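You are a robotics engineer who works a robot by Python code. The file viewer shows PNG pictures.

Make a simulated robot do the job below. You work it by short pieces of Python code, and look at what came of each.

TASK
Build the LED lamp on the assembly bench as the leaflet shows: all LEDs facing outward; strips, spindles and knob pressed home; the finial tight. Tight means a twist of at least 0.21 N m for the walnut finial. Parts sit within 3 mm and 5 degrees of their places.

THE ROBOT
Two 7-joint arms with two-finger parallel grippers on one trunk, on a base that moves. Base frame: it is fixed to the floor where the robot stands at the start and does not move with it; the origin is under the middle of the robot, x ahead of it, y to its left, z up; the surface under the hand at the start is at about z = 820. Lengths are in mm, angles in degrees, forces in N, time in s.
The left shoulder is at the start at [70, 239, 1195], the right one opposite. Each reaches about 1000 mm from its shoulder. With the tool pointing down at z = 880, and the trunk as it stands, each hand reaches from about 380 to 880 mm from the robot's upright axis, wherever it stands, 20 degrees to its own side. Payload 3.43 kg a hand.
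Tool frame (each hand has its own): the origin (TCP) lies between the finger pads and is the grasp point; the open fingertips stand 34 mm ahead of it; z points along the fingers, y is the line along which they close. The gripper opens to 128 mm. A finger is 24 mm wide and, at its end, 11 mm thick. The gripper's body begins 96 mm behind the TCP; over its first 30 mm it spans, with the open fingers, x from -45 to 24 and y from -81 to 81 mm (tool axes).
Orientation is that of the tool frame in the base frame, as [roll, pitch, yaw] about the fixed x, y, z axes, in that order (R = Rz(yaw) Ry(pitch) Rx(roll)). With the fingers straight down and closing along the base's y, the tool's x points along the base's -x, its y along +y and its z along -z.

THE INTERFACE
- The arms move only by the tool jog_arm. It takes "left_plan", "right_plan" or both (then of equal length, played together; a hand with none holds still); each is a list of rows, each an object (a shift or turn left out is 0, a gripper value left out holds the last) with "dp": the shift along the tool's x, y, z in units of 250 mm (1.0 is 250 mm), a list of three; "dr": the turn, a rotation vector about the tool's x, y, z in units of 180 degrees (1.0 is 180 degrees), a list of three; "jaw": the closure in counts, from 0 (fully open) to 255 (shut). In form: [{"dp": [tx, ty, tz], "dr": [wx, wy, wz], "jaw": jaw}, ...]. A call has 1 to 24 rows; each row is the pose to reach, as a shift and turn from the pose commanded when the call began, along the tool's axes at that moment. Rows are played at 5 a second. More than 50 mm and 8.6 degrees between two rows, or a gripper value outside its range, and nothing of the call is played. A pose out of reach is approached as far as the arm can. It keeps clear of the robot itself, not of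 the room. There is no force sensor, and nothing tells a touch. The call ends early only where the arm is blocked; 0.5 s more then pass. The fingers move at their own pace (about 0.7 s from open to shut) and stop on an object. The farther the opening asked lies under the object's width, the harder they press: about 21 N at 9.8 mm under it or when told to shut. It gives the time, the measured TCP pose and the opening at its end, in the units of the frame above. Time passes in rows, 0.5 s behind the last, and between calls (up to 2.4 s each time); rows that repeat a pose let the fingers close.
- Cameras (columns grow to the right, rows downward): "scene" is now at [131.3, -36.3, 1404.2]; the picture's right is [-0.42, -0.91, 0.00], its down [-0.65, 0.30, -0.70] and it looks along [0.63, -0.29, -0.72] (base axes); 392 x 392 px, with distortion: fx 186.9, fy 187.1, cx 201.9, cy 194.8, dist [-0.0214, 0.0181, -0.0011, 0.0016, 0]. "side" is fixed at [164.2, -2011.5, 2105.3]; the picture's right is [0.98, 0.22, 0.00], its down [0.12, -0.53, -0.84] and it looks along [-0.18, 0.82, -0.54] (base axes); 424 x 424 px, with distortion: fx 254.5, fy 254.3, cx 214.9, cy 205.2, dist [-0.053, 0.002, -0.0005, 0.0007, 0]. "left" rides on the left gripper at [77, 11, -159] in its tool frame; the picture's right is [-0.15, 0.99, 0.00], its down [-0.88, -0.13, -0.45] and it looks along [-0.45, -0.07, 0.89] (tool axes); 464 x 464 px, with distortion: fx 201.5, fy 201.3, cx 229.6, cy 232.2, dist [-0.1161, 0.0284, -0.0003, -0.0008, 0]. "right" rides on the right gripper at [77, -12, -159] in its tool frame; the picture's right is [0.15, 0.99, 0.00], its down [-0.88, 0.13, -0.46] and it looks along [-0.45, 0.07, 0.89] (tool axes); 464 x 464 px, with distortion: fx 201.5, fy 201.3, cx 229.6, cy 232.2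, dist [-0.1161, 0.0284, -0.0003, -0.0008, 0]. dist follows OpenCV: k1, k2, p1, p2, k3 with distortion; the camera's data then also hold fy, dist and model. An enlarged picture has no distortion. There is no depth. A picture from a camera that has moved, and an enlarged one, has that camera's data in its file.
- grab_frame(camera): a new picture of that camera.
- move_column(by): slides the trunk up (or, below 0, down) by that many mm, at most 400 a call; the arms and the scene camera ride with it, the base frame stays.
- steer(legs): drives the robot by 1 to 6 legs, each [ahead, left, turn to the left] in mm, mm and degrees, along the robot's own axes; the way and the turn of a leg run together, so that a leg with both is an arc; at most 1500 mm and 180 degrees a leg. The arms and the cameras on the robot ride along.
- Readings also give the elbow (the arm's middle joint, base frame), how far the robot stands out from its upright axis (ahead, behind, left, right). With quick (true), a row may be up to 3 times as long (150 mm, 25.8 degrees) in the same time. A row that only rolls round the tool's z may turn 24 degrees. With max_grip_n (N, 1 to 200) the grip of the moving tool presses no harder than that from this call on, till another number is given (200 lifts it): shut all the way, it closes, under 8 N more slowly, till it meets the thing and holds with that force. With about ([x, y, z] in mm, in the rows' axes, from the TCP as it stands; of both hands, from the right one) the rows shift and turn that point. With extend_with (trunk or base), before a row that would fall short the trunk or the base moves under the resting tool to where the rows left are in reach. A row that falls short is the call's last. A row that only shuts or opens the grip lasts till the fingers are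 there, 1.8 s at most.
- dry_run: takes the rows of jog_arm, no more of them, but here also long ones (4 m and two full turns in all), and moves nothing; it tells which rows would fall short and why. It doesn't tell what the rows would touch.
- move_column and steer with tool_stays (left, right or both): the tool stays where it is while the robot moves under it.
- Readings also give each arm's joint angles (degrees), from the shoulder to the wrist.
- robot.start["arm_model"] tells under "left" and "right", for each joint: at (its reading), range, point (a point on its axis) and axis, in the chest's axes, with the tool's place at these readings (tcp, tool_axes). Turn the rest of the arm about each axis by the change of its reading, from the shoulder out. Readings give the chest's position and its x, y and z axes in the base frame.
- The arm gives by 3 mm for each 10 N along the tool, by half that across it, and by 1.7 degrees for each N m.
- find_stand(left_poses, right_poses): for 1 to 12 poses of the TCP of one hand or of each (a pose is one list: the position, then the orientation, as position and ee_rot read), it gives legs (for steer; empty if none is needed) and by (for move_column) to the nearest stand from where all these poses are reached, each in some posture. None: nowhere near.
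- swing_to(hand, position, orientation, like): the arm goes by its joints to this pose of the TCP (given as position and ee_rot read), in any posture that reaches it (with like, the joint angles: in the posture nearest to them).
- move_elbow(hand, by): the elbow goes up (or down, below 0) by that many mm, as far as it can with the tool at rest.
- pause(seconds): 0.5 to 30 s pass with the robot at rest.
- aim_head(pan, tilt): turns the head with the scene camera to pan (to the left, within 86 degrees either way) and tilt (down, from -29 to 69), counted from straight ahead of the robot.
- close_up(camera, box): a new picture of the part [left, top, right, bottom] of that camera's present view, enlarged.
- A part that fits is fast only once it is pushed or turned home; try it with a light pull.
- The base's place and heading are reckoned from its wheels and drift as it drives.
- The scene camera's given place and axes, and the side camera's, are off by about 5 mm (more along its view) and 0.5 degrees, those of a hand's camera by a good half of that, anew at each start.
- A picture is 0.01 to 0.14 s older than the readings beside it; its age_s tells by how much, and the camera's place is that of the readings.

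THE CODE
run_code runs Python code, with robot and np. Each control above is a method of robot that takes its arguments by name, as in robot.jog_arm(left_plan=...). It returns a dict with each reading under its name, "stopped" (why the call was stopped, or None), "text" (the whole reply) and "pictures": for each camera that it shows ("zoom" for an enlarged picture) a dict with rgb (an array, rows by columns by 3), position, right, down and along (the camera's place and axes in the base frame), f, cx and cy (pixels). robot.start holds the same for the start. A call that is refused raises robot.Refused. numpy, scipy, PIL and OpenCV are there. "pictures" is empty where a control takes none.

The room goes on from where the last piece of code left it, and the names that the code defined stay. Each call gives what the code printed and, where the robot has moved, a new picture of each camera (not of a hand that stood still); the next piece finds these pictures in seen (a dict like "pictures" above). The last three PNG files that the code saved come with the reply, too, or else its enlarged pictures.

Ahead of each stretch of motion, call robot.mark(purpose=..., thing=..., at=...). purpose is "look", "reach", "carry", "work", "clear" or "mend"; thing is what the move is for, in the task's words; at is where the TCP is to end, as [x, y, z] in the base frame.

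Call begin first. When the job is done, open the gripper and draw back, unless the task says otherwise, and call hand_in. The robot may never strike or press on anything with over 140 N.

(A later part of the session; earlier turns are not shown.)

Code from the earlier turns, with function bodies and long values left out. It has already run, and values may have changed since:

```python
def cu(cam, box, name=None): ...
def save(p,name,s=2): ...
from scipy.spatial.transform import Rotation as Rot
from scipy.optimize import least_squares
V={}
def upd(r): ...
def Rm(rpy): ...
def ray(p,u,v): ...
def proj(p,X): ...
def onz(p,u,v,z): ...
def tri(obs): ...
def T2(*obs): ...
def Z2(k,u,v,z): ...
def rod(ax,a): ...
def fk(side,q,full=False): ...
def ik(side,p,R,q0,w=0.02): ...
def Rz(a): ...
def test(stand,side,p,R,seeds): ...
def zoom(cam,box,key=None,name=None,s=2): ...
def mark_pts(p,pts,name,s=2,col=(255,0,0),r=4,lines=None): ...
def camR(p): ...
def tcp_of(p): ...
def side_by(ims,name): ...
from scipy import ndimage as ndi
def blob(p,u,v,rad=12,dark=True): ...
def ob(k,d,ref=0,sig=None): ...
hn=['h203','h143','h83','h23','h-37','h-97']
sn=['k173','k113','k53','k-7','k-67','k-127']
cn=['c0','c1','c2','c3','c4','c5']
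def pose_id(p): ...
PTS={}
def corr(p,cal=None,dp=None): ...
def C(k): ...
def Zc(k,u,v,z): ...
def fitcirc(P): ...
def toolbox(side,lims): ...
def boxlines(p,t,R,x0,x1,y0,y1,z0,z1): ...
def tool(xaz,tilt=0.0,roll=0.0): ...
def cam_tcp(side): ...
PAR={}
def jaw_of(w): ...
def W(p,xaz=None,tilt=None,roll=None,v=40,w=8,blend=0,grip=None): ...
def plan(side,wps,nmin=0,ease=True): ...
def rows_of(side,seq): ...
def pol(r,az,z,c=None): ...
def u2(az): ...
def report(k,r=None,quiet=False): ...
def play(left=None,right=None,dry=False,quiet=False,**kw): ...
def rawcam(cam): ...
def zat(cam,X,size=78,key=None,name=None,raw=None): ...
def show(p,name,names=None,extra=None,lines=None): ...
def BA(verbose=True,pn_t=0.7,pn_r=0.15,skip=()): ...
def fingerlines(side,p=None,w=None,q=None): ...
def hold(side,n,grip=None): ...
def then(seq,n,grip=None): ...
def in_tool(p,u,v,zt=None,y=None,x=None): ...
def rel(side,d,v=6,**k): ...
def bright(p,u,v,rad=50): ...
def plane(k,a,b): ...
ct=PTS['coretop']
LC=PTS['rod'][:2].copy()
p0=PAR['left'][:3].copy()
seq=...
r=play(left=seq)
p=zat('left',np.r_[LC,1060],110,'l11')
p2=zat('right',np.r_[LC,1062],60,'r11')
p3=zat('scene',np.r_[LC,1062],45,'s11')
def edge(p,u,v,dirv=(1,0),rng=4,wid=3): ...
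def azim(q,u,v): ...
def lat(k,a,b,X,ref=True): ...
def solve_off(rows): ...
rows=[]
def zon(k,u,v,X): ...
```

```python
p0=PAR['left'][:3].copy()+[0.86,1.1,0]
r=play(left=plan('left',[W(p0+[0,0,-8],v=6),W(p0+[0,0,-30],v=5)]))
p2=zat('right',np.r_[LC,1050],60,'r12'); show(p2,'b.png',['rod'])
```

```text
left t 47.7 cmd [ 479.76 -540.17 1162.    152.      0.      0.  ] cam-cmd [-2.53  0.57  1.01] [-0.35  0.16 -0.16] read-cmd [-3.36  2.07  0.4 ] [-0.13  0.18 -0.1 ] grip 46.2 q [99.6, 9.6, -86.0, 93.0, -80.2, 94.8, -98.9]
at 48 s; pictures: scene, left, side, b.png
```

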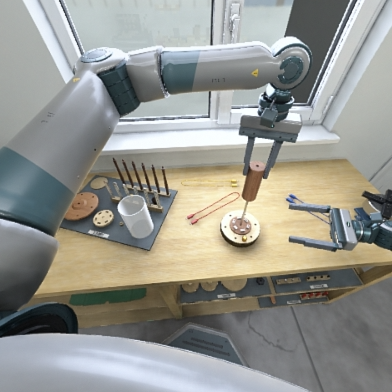

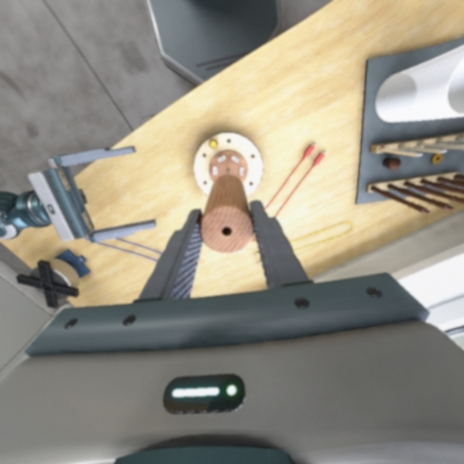

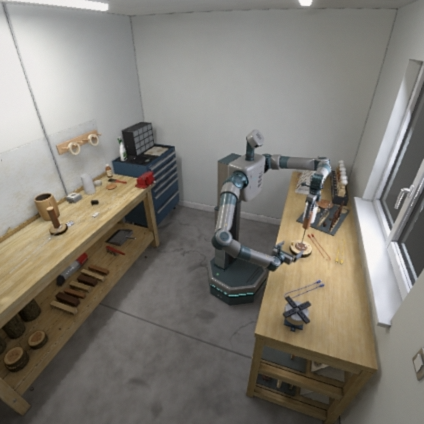

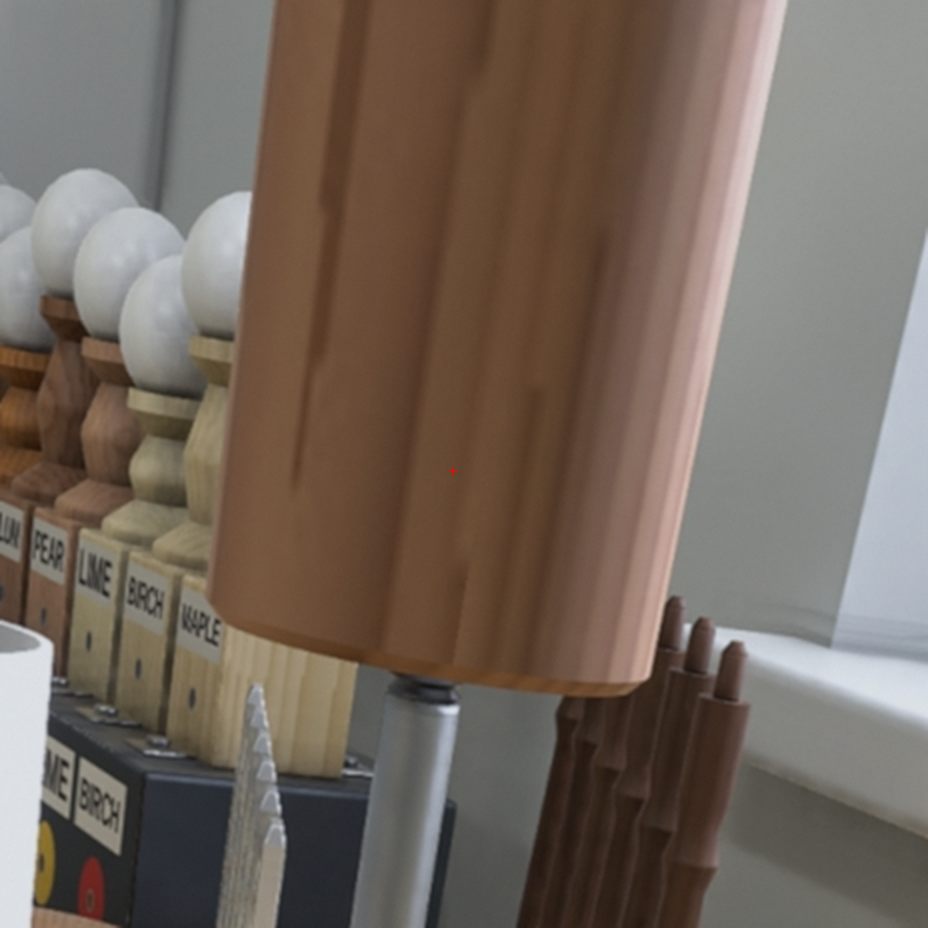

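```python
p0=PAR['left'][:3].copy()+[-0.5,-0.7,0]
r=play(left=plan('left',[W([p0[0],p0[1],1005],v=20,blend=1),W([p0[0],p0[1],988.5],v=5)]))
p2=zat('right',np.r_[LC,865],78,'r13'); show(p2,'b.png',hn+sn)
p=zat('left',np.r_[LC,900],110,'l13'); show(p,'a.png',hn+sn)
```

```text
left t 50.7 cmd [ 479.26 -540.87  988.5   152.      0.      0.  ] cam-cmd [-1.85  2.02  0.7 ] [ 0.2   0.13 -0.04] read-cmd [-2.16  2.87  0.7 ] [ 0.14  0.04 -0.  ] grip 46.2 q [87.2, 9.5, -95.8, 94.2, -93.3, 84.0, -97.9]
at 51 s; pictures: scene, left, side, b.png, a.png
```

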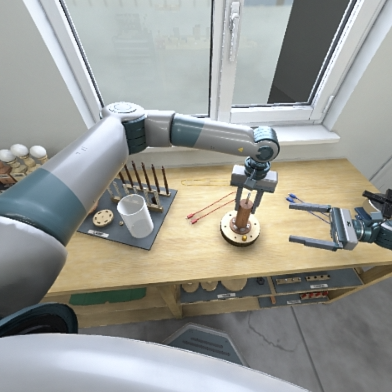

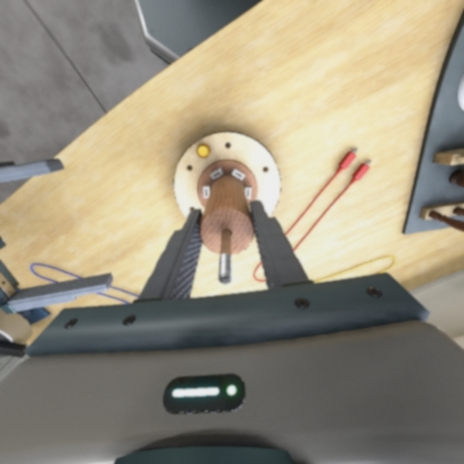

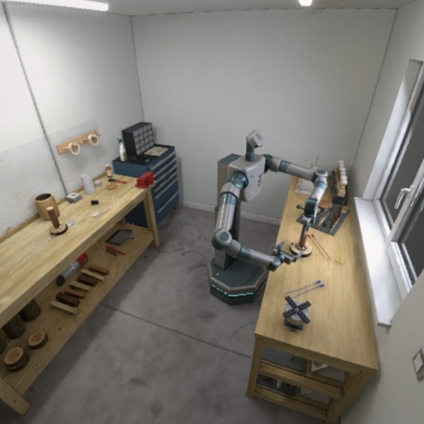

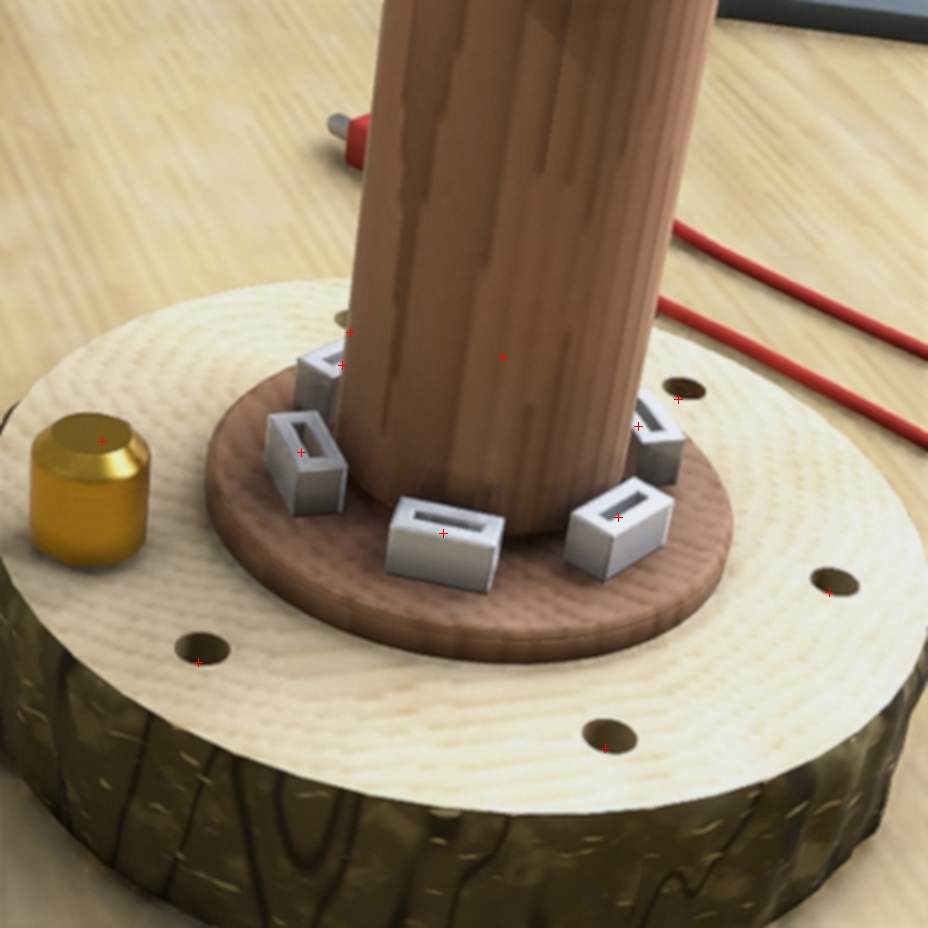

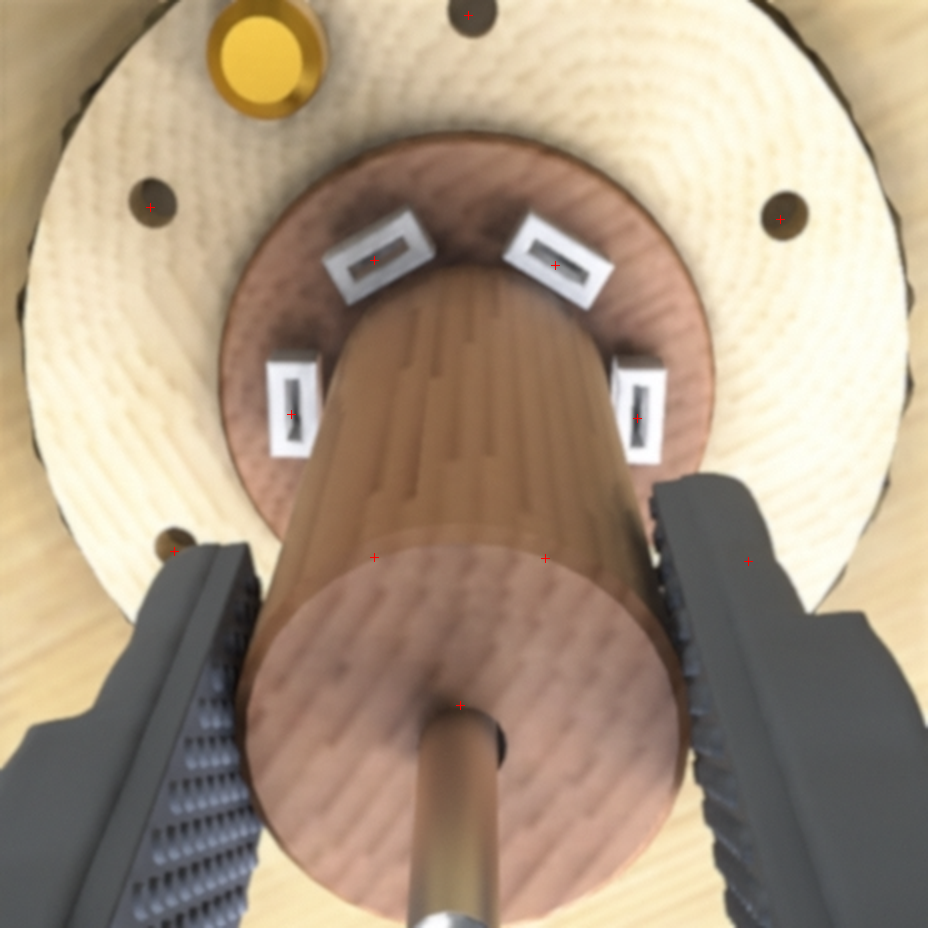

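```python
ob('l13',{'h203':(153,203),'h83':(785,215)},18,0.5); ob('l13',{'k173':(379,258),'k113':(559,262),'k-127':(293,410),'k53':(639,416)})
ob('l11',{'h203':(277,170),'h143':(468,54),'h83':(655,178),'h23':(640,398),'h-97':(283,391)},12,0.5)
robot.mark(purpose="clear", thing="core", at=[LC[0],LC[1],1100])
r=play(left=then(rel('left',[0,0,-1.8],v=2),1,62))
RA=152.8
st=PTS['st6']; hv=np.r_[st[:2],963+34+12]+9*u2(RA)-[-1.5,2.2,1]
robot.mark(purpose="reach", thing="LED strip 1", at=(hv-[0,0,42]).tolist())
p0=PAR['left'][:3].copy()
seq=plan('left',[W([p0[0],p0[1],1112],v=42,blend=1.2),W(np.r_[hv[:2],1090],RA,v=46,blend=1.5,grip=26),W(hv,v=30)])
r=play(left=seq)
p=zat('left',st,78,'l14'); show(p,'a.png',['st6','st5'],lines=fingerlines('left',p))
p2=zat('right',np.r_[LC,865],78,'r14'); show(p2,'b.png',hn+sn)
p2=zat('right',np.r_[LC,1015],78,'r14t'); show(p2,'c.png',['rod','st6'],lines=fingerlines('left',p))
```

```text
left t 51.5 cmd [ 479.26 -540.87  986.7   152.      0.      0.  ] cam-cmd [-0.86  2.16  1.46] [ 0.2   0.07 -0.  ] read-cmd [-2.76  1.37  1.4 ] [ 0.22 -0.01 -0.  ] grip 62.2 q [87.1, 9.3, -95.9, 94.0, -93.3, 84.0, -98.0]
left t 55.7 cmd [ 634.23 -228.59 1008.    152.8     0.      0.  ] cam-cmd [-2.    3.06  1.57] [ 0.21  0.06 -0.03] read-cmd [-0.93  1.99  0.4 ] [ 0.27  0.09 -0.  ] grip 26.5 q [88.5, 52.3, -94.1, 109.2, -92.7, 85.5, -125.0]
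at 56 s; pictures: scene, left, side, a.png, b.png, c.png
```

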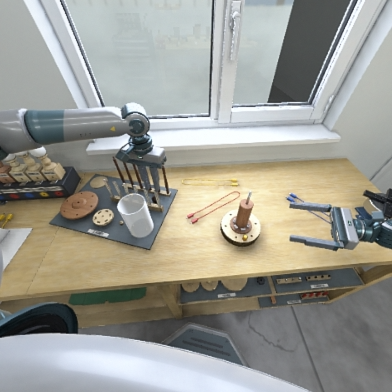

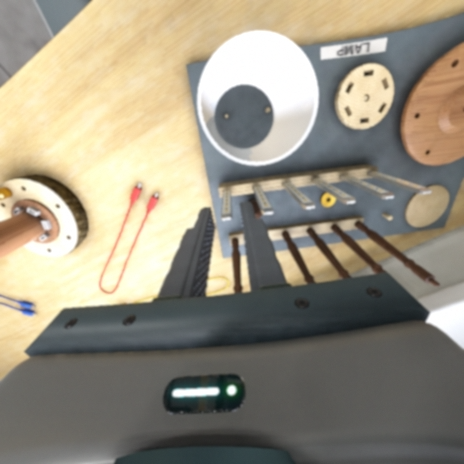

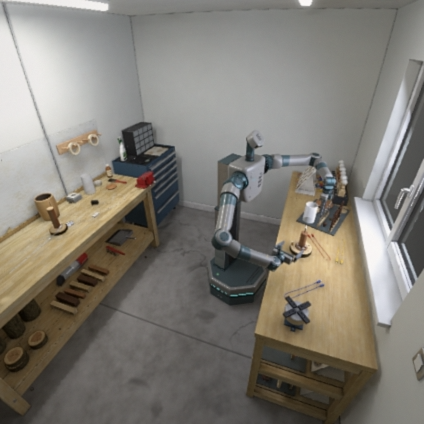

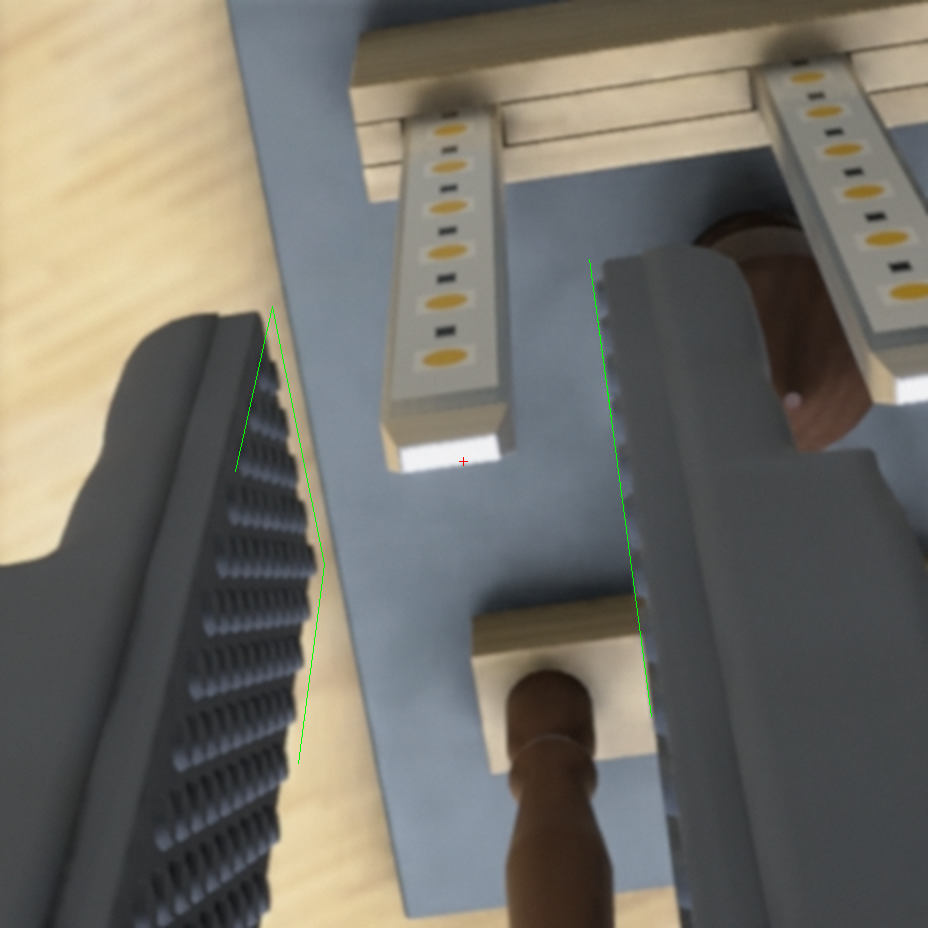

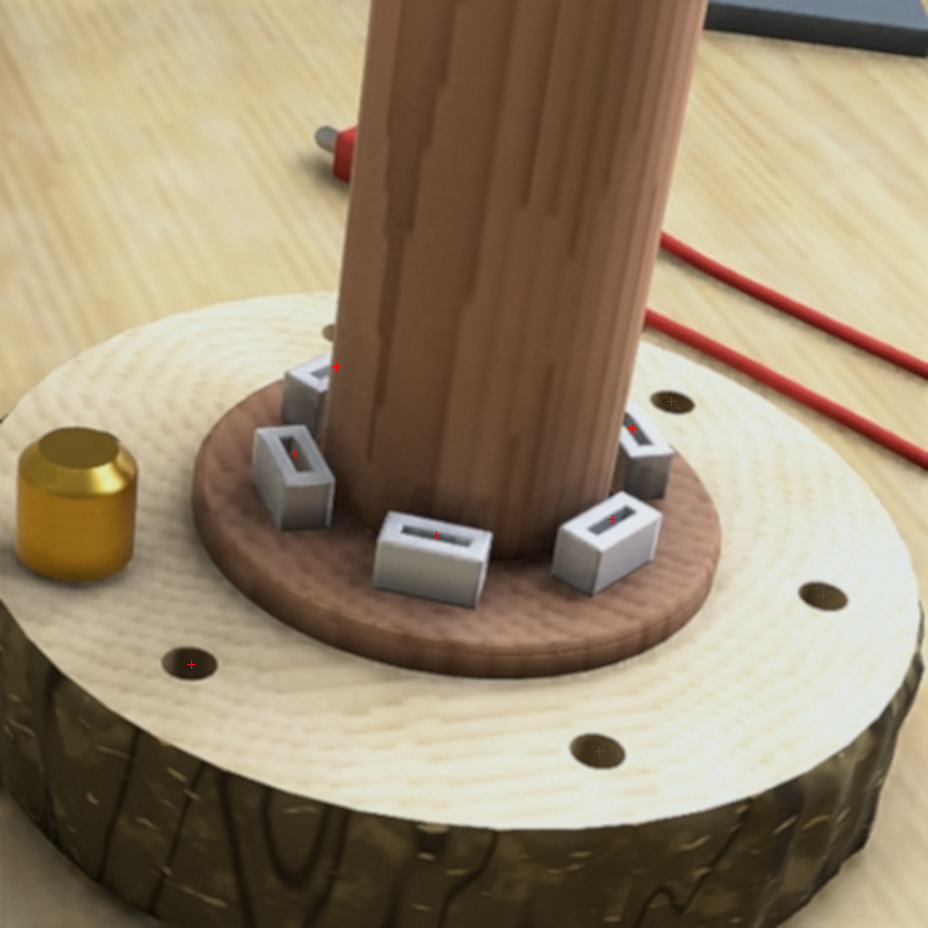

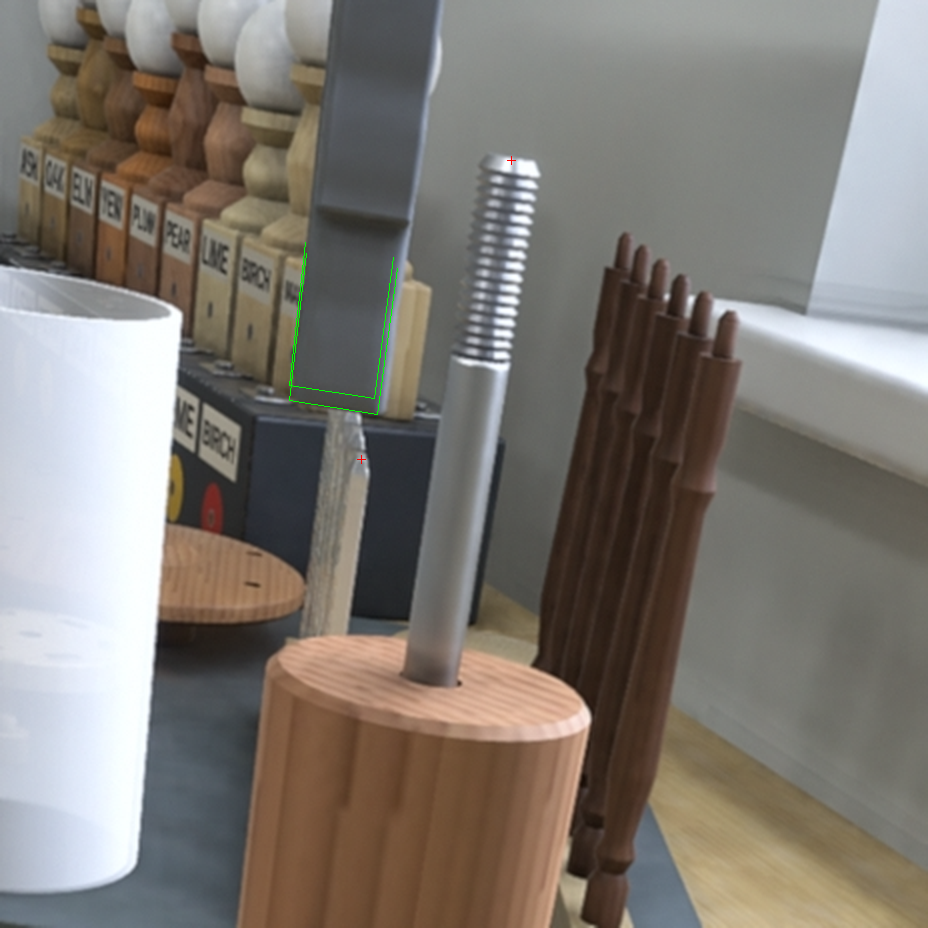

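```python
ob('l14',{'st6':(449,454),'fin':(793,400)},sig=0.6); ob('r14t',{'st6':(362,451),'rod':(510,157),'sp6':(729,311),'sp1':(626,233)})
ob('r14',{'h203':(189,663),'h-97':(597,751),'h-37':(823,596),'h23':(672,402)},18,0.6)
p=zat('left',PTS['st3'],100,'l14b'); show(p,'a.png')
s=BA()
p=V['l14']; t,R=tcp_of(p); print(PTS['st6'],'tool',R.T@(PTS['st6']-t))
zt=(R.T@(PTS['st6']-t))[2]
print(in_tool(p,449,454,zt),[in_tool(p,u,v,zt) for u,v in[(399,446),(496,435),(500,461),(402,472)]])
print([in_tool(p,u,v,zt+6) for u,v in[(381,424),(511,404),(515,450),(387,468)]])
print('core top',zon('r14t',432,672,LC))
for n in ['st%d'%i for i in range(1,7)]+hn+sn+['rod']: print(n,PTS[n])
```

```text
cost 48.6 660 15
{'left': array([ 2.48, -1.87,  6.98,  0.04,  0.1 ,  0.2 ]), 'right': array([-0.95, -0.64,  1.41, -0.02, -0.19,  0.06]), 'scene': array([ 2.29,  3.98, -1.65, -0.04,  0.1 , -0.22]), 'side': array([-0.44, -0.25, -5.7 , -0.07,  0.1 ,  0.11]), 'ep0': array([ 2.05, -1.62, -0.41]), 'pad': array([-0.14,  0.76, -0.18])}
[ 639.96 -230.92  963.08] tool [-9.46 -1.37 46.46]
[-8.61 -1.79 46.46] [array([-7.14, -6.16, 46.46]), array([-7.41,  2.71, 46.46]), array([-10.  ,   2.69,  46.46]), array([-9.72, -6.31, 46.46])]
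[array([-7.19, -8.04, 52.46]), array([-7.04,  4.22, 52.46]), array([-11.68,   3.93,  52.46]), array([-11.68,  -8.23,  52.46])]
core top [ 477.44 -539.8   990.37]
st1 [743.08 -31.15 963.2 ]
st2 [722.45 -70.9  963.3 ]
st3 [ 701.91 -111.    963.32]
st4 [ 681.09 -151.16  963.59]
st5 [ 660.62 -191.09  963.23]
st6 [ 639.96 -230.92  963.08]
h203 [ 420.82 -562.91  855.26]
h143 [ 429.   -502.47  855.34]
h83 [ 485.47 -479.33  855.4 ]
h23 [ 533.79 -516.73  855.28]
h-37 [ 525.58 -577.18  855.21]
h-97 [ 469.07 -600.3   855.21]
k173 [ 448.44 -535.81  870.31]
k113 [ 466.4  -512.99  870.29]
k53 [ 495.29 -516.83  869.36]
k-7 [ 506.   -543.56  870.17]
k-67 [ 487.89 -567.31  870.81]
k-127 [ 459.62 -562.7   870.34]
rod [ 477.17 -539.79 1051.51]
at 56 s; pictures: a.png
```

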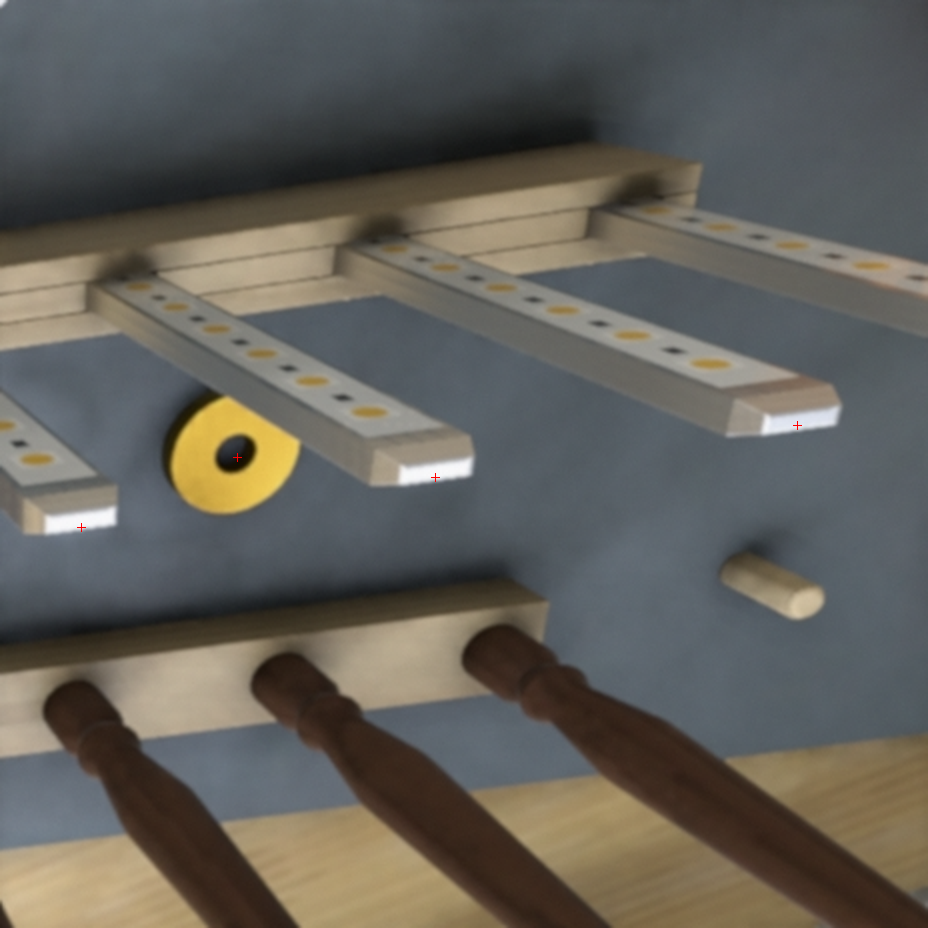

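```python
hc=np.mean([PTS[n] for n in hn],0); LC=hc[:2].copy()
LA=np.mean([(np.degrees(np.arctan2(*(PTS[n]-hc)[1::-1]))-a+180)%360-180 for n,a in zip(hn,[203,143,83,23,-37,-97])])
print(hc,LA,[round(np.linalg.norm((PTS[n]-hc)[:2]),2) for n in hn+sn],[round(np.degrees(np.arctan2(*(PTS[n]-hc)[1::-1])),1) for n in sn])
d=tool(RA)@np.array([0.4,-1.8,42.5]); p0=PAR['left'][:3].copy()
robot.mark(purpose="reach", thing="LED strip 1", at=(p0+d).tolist())
r=play(left=then(plan('left',[W(p0+[d[0],d[1],-12],v=12),W(p0+d,v=14)]),2,0))
p=zat('left',PTS['st6'],78,'l15'); show(p,'a.png',['st6'],lines=fingerlines('left',p))
robot.mark(purpose="carry", thing="LED strip 1", at=pol(37.7,172.3,1000).tolist())
r=play(left=rel('left',[0,0,65],v=22))
t,R=cam_tcp('left')
p=zat('left',t+R@[-9,0,100],78,'l16'); show(p,'b.png',['st6'])
p=zat('right',t+R@[-9,0,90],40,'r16'); show(p,'c.png',['st6'])
```

```text
[ 477.29 -539.82  855.28] -0.7375170898538576 [np.float64(61.01), np.float64(61.04), np.float64(61.04), np.float64(61.04), np.float64(61.06), np.float64(61.03), np.float64(29.12), np.float64(28.96), np.float64(29.19), np.float64(28.96), np.float64(29.46), np.float64(28.91)] [np.float64(172.1), np.float64(112.1), np.float64(51.9), np.float64(-7.4), np.float64(-68.9), np.float64(-127.7)]
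left t 58.0 cmd [ 633.05 -230.01  965.5   152.8     0.      0.  ] cam-cmd [-1.33  1.38  1.85] [0.33 0.08 0.02] read-cmd [-1.55  1.61  0.7 ] [ 0.4   0.13 -0.  ] grip 11.0 q [84.6, 51.5, -95.3, 108.2, -96.3, 82.3, -124.7]
left t 59.5 cmd [ 633.05 -230.01 1030.5   152.8     0.      0.  ] cam-cmd [-1.92  0.69  1.29] [0.12 0.1  0.1 ] read-cmd [-1.55  1.91  0.6 ] [ 0.32  0.18 -0.  ] grip 11.0 q [89.6, 52.0, -92.1, 109.5, -91.0, 88.0, -124.6]
at 60 s; pictures: scene, left, side, a.png, b.png, c.png
```

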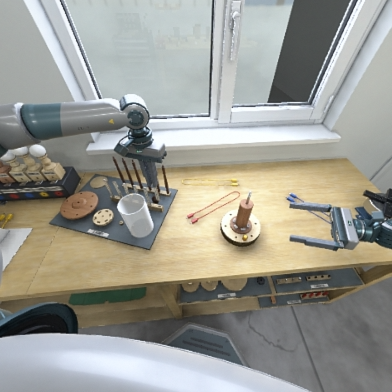

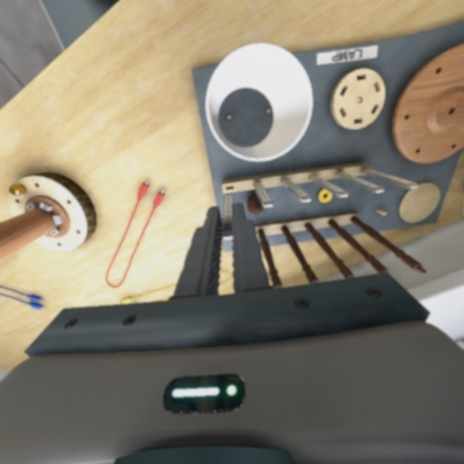

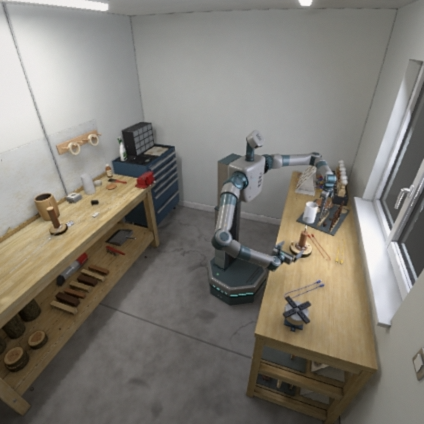

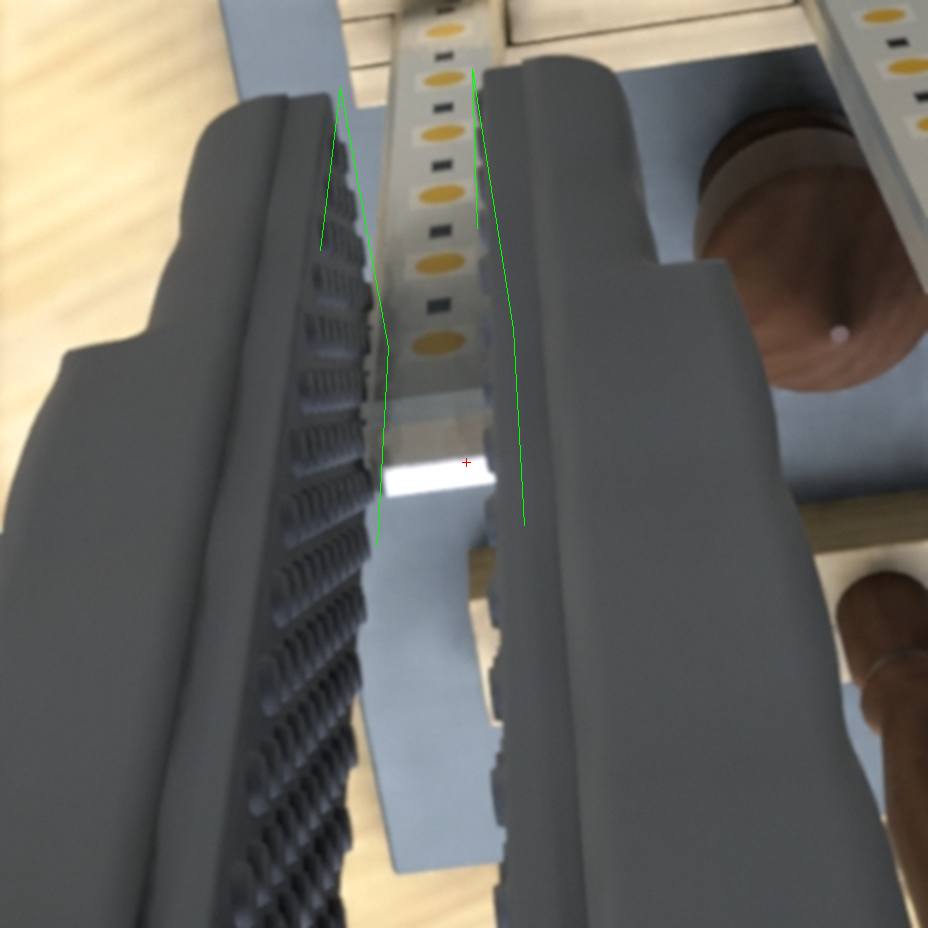

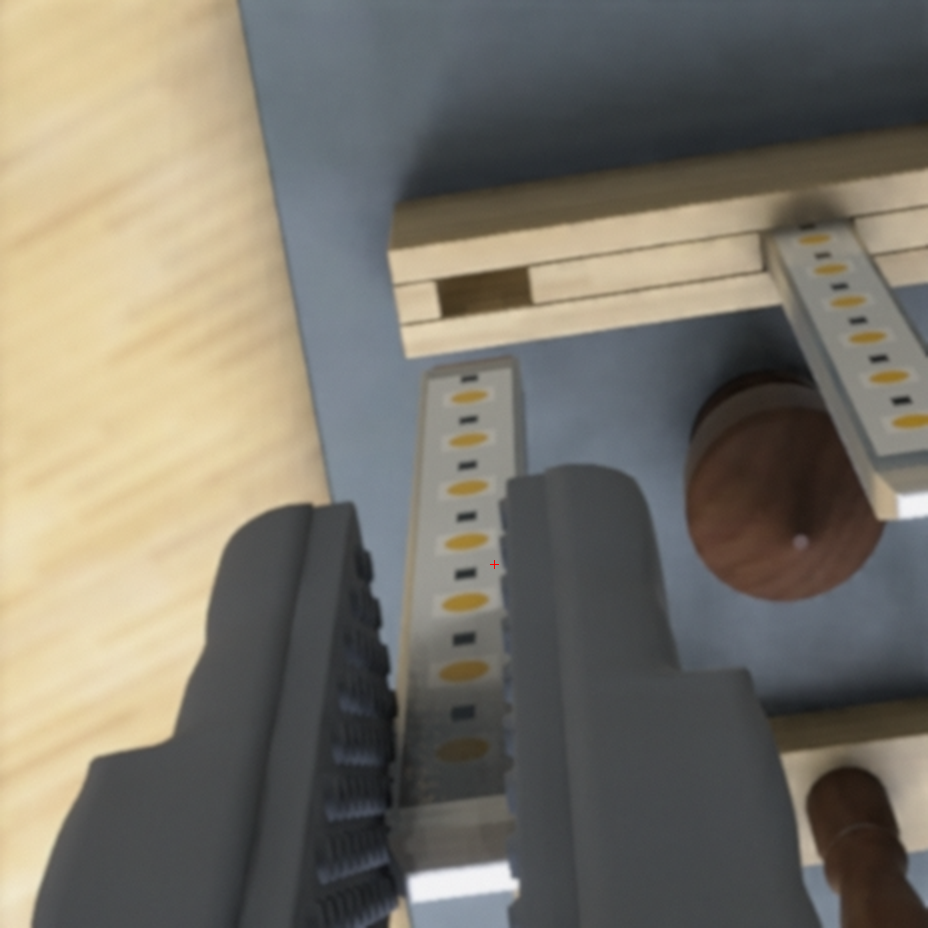

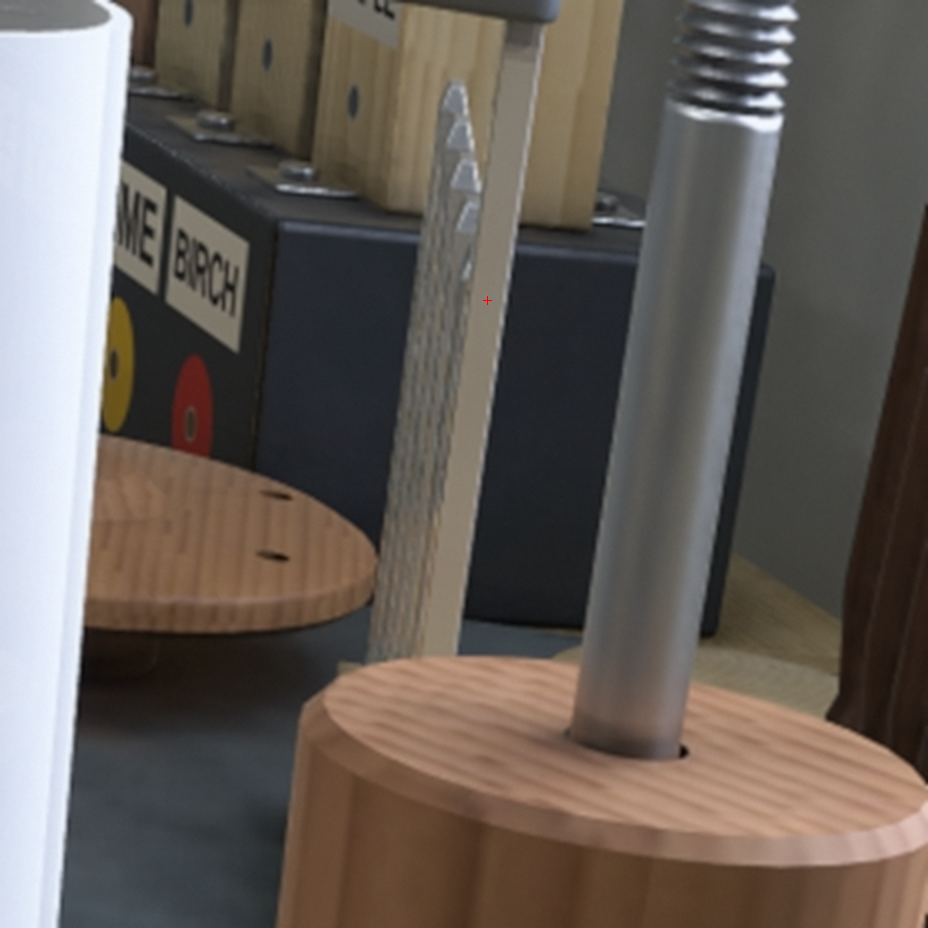

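```python
print('top',in_tool(V['l16'],464,882,4.0),'front bottom edge',[in_tool(V['l16'],u,v,131) for u,v in[(428,369),(513,356)]])
SA={k:a+LA for k,a in zip(sn,[173,113,53,-7,-67,-127])}
az=SA['k173']; bias=np.array([-2.0,1.8,1.2])
hv=pol(40.3,az,1021)-bias; hi=pol(50,az,1150)-bias
p0=PAR['left'][:3].copy()
seq=plan('left',[W([p0[0],p0[1],1150],v=40,blend=1.3),W(hi,az,v=45,blend=1.5),W(pol(44,az,1040)-bias,v=30,blend=1),W(hv,v=12)])
r=play(left=seq)
ks=pol(29.1,az,870.3)
p=zat('left',ks+[0,0,15],78,'l17'); show(p,'a.png',hn+sn)
p=zat('right',ks+[0,0,10],40,'r17'); show(p,'b.png',hn+sn)
p=zat('scene',ks+[0,0,10],30,'s17'); show(p,'c.png',hn+sn)
```

```text
top [-9.1  -0.36  4.  ] front bottom edge [array([ -5.89,  -4.77, 131.  ]), array([ -5.85,   5.82, 131.  ])]
left t 64.5 cmd [ 439.36 -536.19 1019.8   172.26    0.      0.  ] cam-cmd [-1.97  3.31  1.01] [-0.07 -0.14 -0.3 ] read-cmd [-1.16  3.09  0.3 ] [ 0.01  0.1  -0.26] grip 11.0 q [92.5, 8.5, -96.9, 100.6, -88.9, 83.0, -71.1]
at 65 s; pictures: scene, left, side, a.png, b.png, c.png
```

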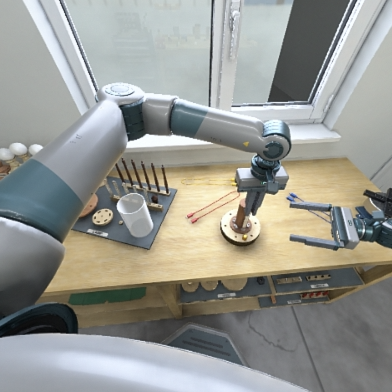

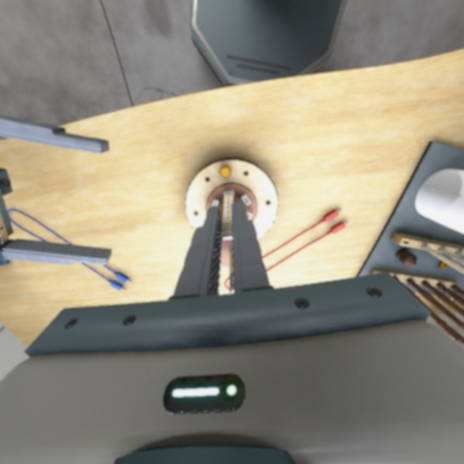

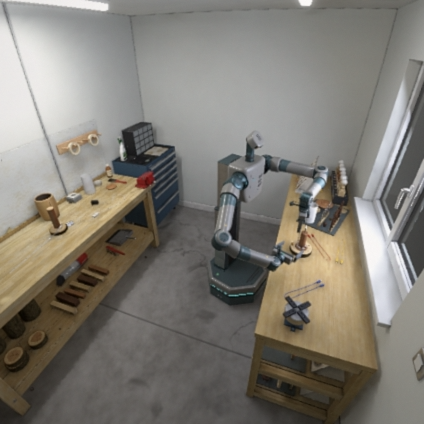

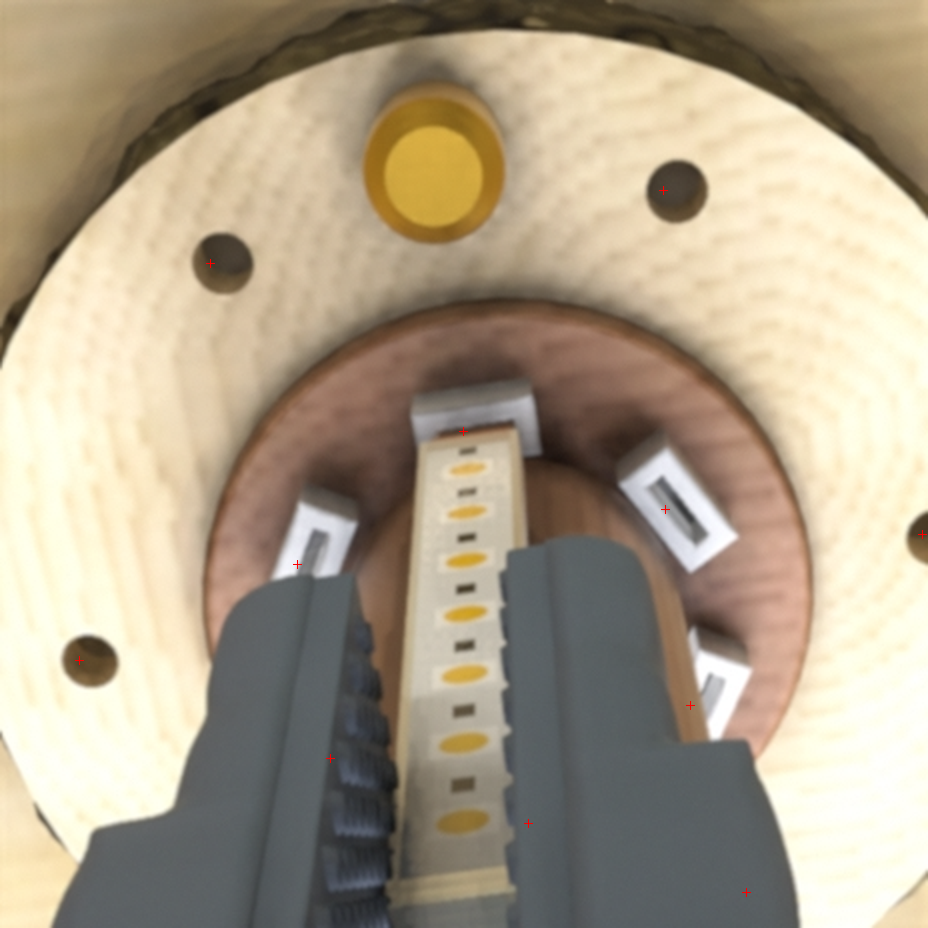

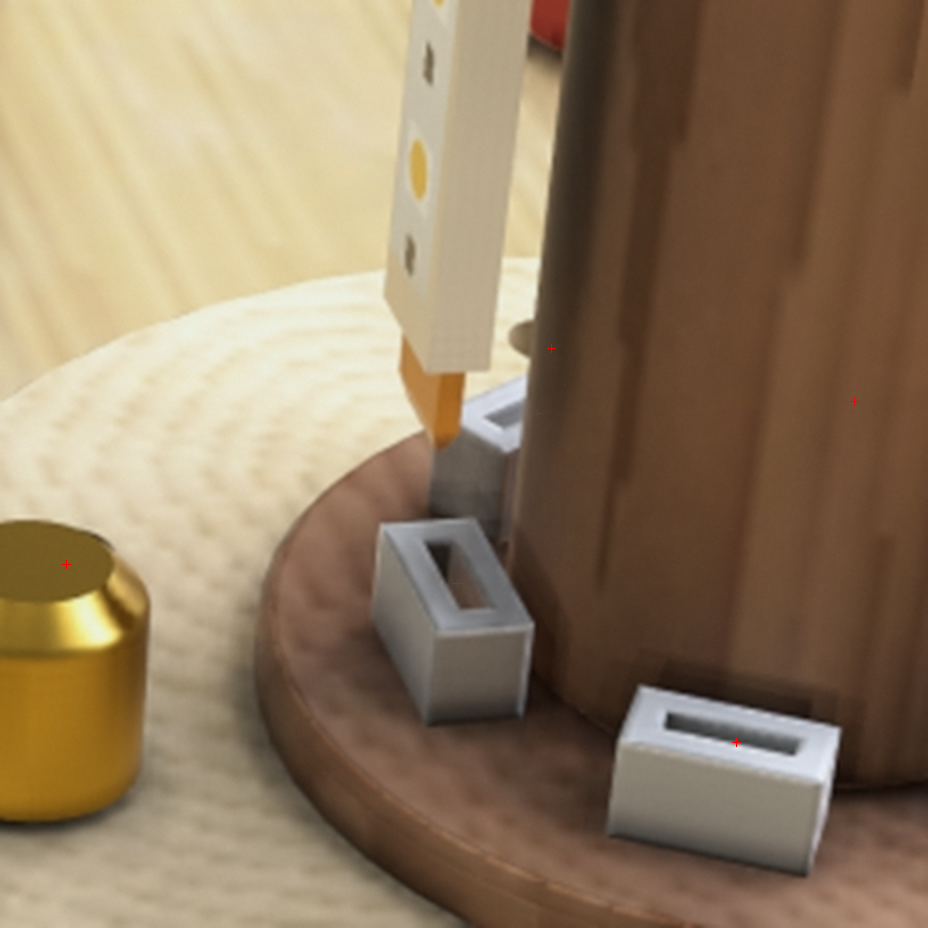

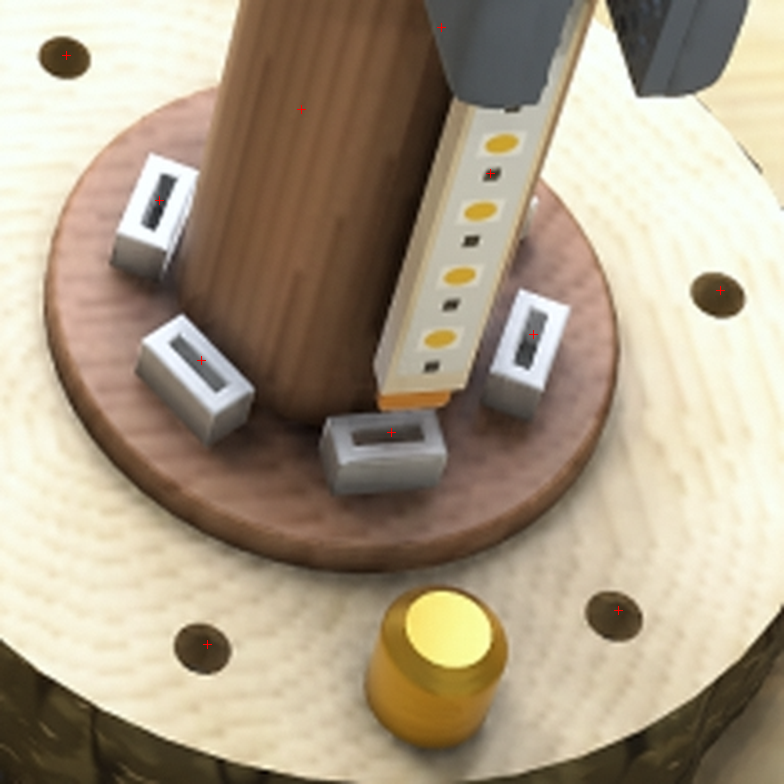

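```python
ZB=855.3; ZS=870.3; RH=61.03; RS=29.1
HA={k:a+LA for k,a in zip(hn,[203,143,83,23,-37,-97])}
for k in hn: PTS[k]=pol(RH,HA[k],ZB)
for k in sn: PTS[k]=pol(RS,SA[k],ZS)
def circ(X,r,n=24,R=np.eye(3)): 
    a=np.linspace(0,2*np.pi,n+1); return np.array(X)+r*np.c_[np.cos(a),np.sin(a),0*a]@R.T
def find_hole(q,X,r=4.05,search=9,R=np.eye(3)):
    """dark round hole near its predicted place; returns centre pixel (of X) or None"""
    c=proj(q,X)[0]; E=proj(q,circ(X,r,32,R))[:-1]; n=q['rgb'].shape[0]; rad=np.abs(E-c).max()
    if (c<rad+2).any() or (c>n-3-rad).any(): return None
    g=ndi.gaussian_filter(q['rgb'].astype(float).mean(2),0.6); D=E-c
    def smp(P): return ndi.map_coordinates(g,[P[...,1],P[...,0]],order=1,mode='nearest')
    S=np.stack(np.meshgrid(np.arange(-search,search+1),np.arange(-search,search+1)),-1).reshape(-1,1,2)
    df=smp(c+S+1.3*D)-smp(c+S+0.7*D); i=np.argmax(np.percentile(df,30,axis=1)+0.5*df.mean(1)); c1=c+S[i,0]
    ss=np.linspace(0.6,1.4,41)
    for it in range(2):
        pr=smp(c1+ss[:,None,None]*D); lo=pr[:6].mean(0); hi=pr[-6:].mean(0); con=hi-lo
        fr=np.clip((hi-pr)/np.maximum(con,1e-3),0,1).mean(0); s=0.6+0.8*fr
        ok=con>max(18,0.5*np.percentile(con,75))
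        if ok.sum()<20: return None
        N=np.roll(D,-1,0)-np.roll(D,1,0); N=np.c_[N[:,1],-N[:,0]]; N/=np.linalg.norm(N,axis=1)[:,None]; dn=(D*N).sum(1); N*=np.sign(dn)[:,None]; dn=np.abs(dn)
        A=np.c_[N,dn]; b=(s-1)*dn; x=np.linalg.lstsq(A[ok],b[ok],rcond=None)[0]; c1=c1+x[:2]; e=(A@x-b)[ok].std()
    if e>0.45 or abs(x[2])>0.2: return None
    return c1
def reg(k,extra=(),holes=None,verbose=True,st=1.2,sr=0.2):
    p=V[k]; q0=corr(p,dp=np.zeros(6)); ob_=[]
    for n in (hn if holes is None else holes):
        c=find_hole(q0,PTS[n])
        if c is not None: ob_.append((PTS[n],c,0.2,n))
    for X,(u,v) in extra: ob_.append((PTS[X] if isinstance(X,str) else X,np.array([u/2-.25,v/2-.25]),0.5,'x'))
    if not ob_: print(k,'no features'); p['dp']=np.zeros(6); return
    P=np.array([o[0] for o in ob_]); U=np.array([o[1] for o in ob_]); sg=np.array([o[2] for o in ob_])[:,None]
    s=least_squares(lambda d: np.r_[((proj(corr(p,dp=d),P)-U)/sg).ravel(),d/np.r_[[st]*3,[sr]*3]],np.zeros(6))
    p['dp']=s.x
    if verbose: print(k,[o[3] for o in ob_],s.x,'res',np.abs(proj(corr(p,dp=s.x),P)-U).max().round(2))
def C(k): return corr(V[k],dp=V[k].get('dp'))
def Tc(*obs): return tri([(C(k),u/2-.25,v/2-.25) for k,u,v in obs])
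def rt(d,az): return np.array([d@u2(az),d@u2(az+90),d[2]])
p=zat('left',ks,140,'l17w'); reg('l17w'); V['l17']['dp']=p['dp']; reg('l17')
p=zat('right',np.r_[LC,860],78,'r17w'); reg('r17w'); V['r17']['dp']=p['dp']
reg('s17',st=3,sr=.3)
A,e1=Tc(('l17',421,443),('r17',424,371),('s17',464,387)); B,e2=Tc(('l17',517,429),('r17',385,297),('s17',381,394))
print('A',rt(A-ks,az),e1,'B',rt(B-ks,az),e2)
t,R=tcp_of(V['l17']); 
def reg_tcp(k):
    p=V[k]; d=p['dp']; t,R=tcp_of(p); Q=Rot.from_rotvec(np.radians(d[3:])).as_matrix(); c=corr(p,dp=np.zeros(6))['position']
    return c+d[:3]+Q@(t-c),Q@R
t,R=reg_tcp('l17'); print('tool',R.T@(A-t),R.T@(B-t),'tcp-cmd',t-PAR['left'][:3])
def onplane(k,u,v,P0,n):
    o,d=ray(C(k),u/2-.25,v/2-.25); return o+d*((P0-o)@n)/(d@n)
for nm,uv in [('back near',(489,369)),('tab tip near',(442,449)),('tab root front',(438,373)),('tab root back',(464,373))]:
    print(nm,rt(onplane('r17',*uv,A+(0 if 'back near' in nm else 1.2)*u2(az-90),u2(az+90))-ks,az))
print('slot',[rt(Zc('r17',u,v,ZS)-ks,az) for u,v in[(425,541),(455,540),(494,608),(459,610)]])
```

```text
l17w ['h203', 'h143', 'h83', 'h-37', 'h-97'] [ 2.95  0.53 -0.14 -0.27  0.57 -0.6 ] res 3.35
l17 ['h203', 'h143', 'h-97'] [ 0.2  -1.42 -0.36 -0.06  0.12  0.07] res 0.18
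r17w ['h203', 'h23', 'h-37', 'h-97'] [ 0.54 -0.83  0.27 -0.19 -0.13  0.24] res 0.09
s17 ['h203', 'h143', 'h23', 'h-97'] [ 0.25 -1.66  0.16 -0.05  0.06  0.22] res 0.09
A [ 6.16  5.85 22.28] [0.09, 0.19, 0.14] B [ 5.92 -6.03 21.92] [0.03, 0.02, 0.02]
tool [ -5.03  -5.54 127.76] [ -5.22   6.34 128.09] tcp-cmd [-2.05  1.8   0.52]
back near [ 1.18  5.85 22.04]
tab tip near [ 3.85  4.65 14.54]
tab root front [ 4.78  4.65 21.24]
tab root back [ 2.71  4.65 21.1 ]
slot [array([ 1.02, -5.2 ,  0.  ]), array([-1.45, -5.04,  0.  ]), array([-1.6 ,  5.17,  0.  ]), array([1.26, 5.07, 0.  ])]
at 65 s; pictures: 205_zoom.png, 207_zoom.png
```

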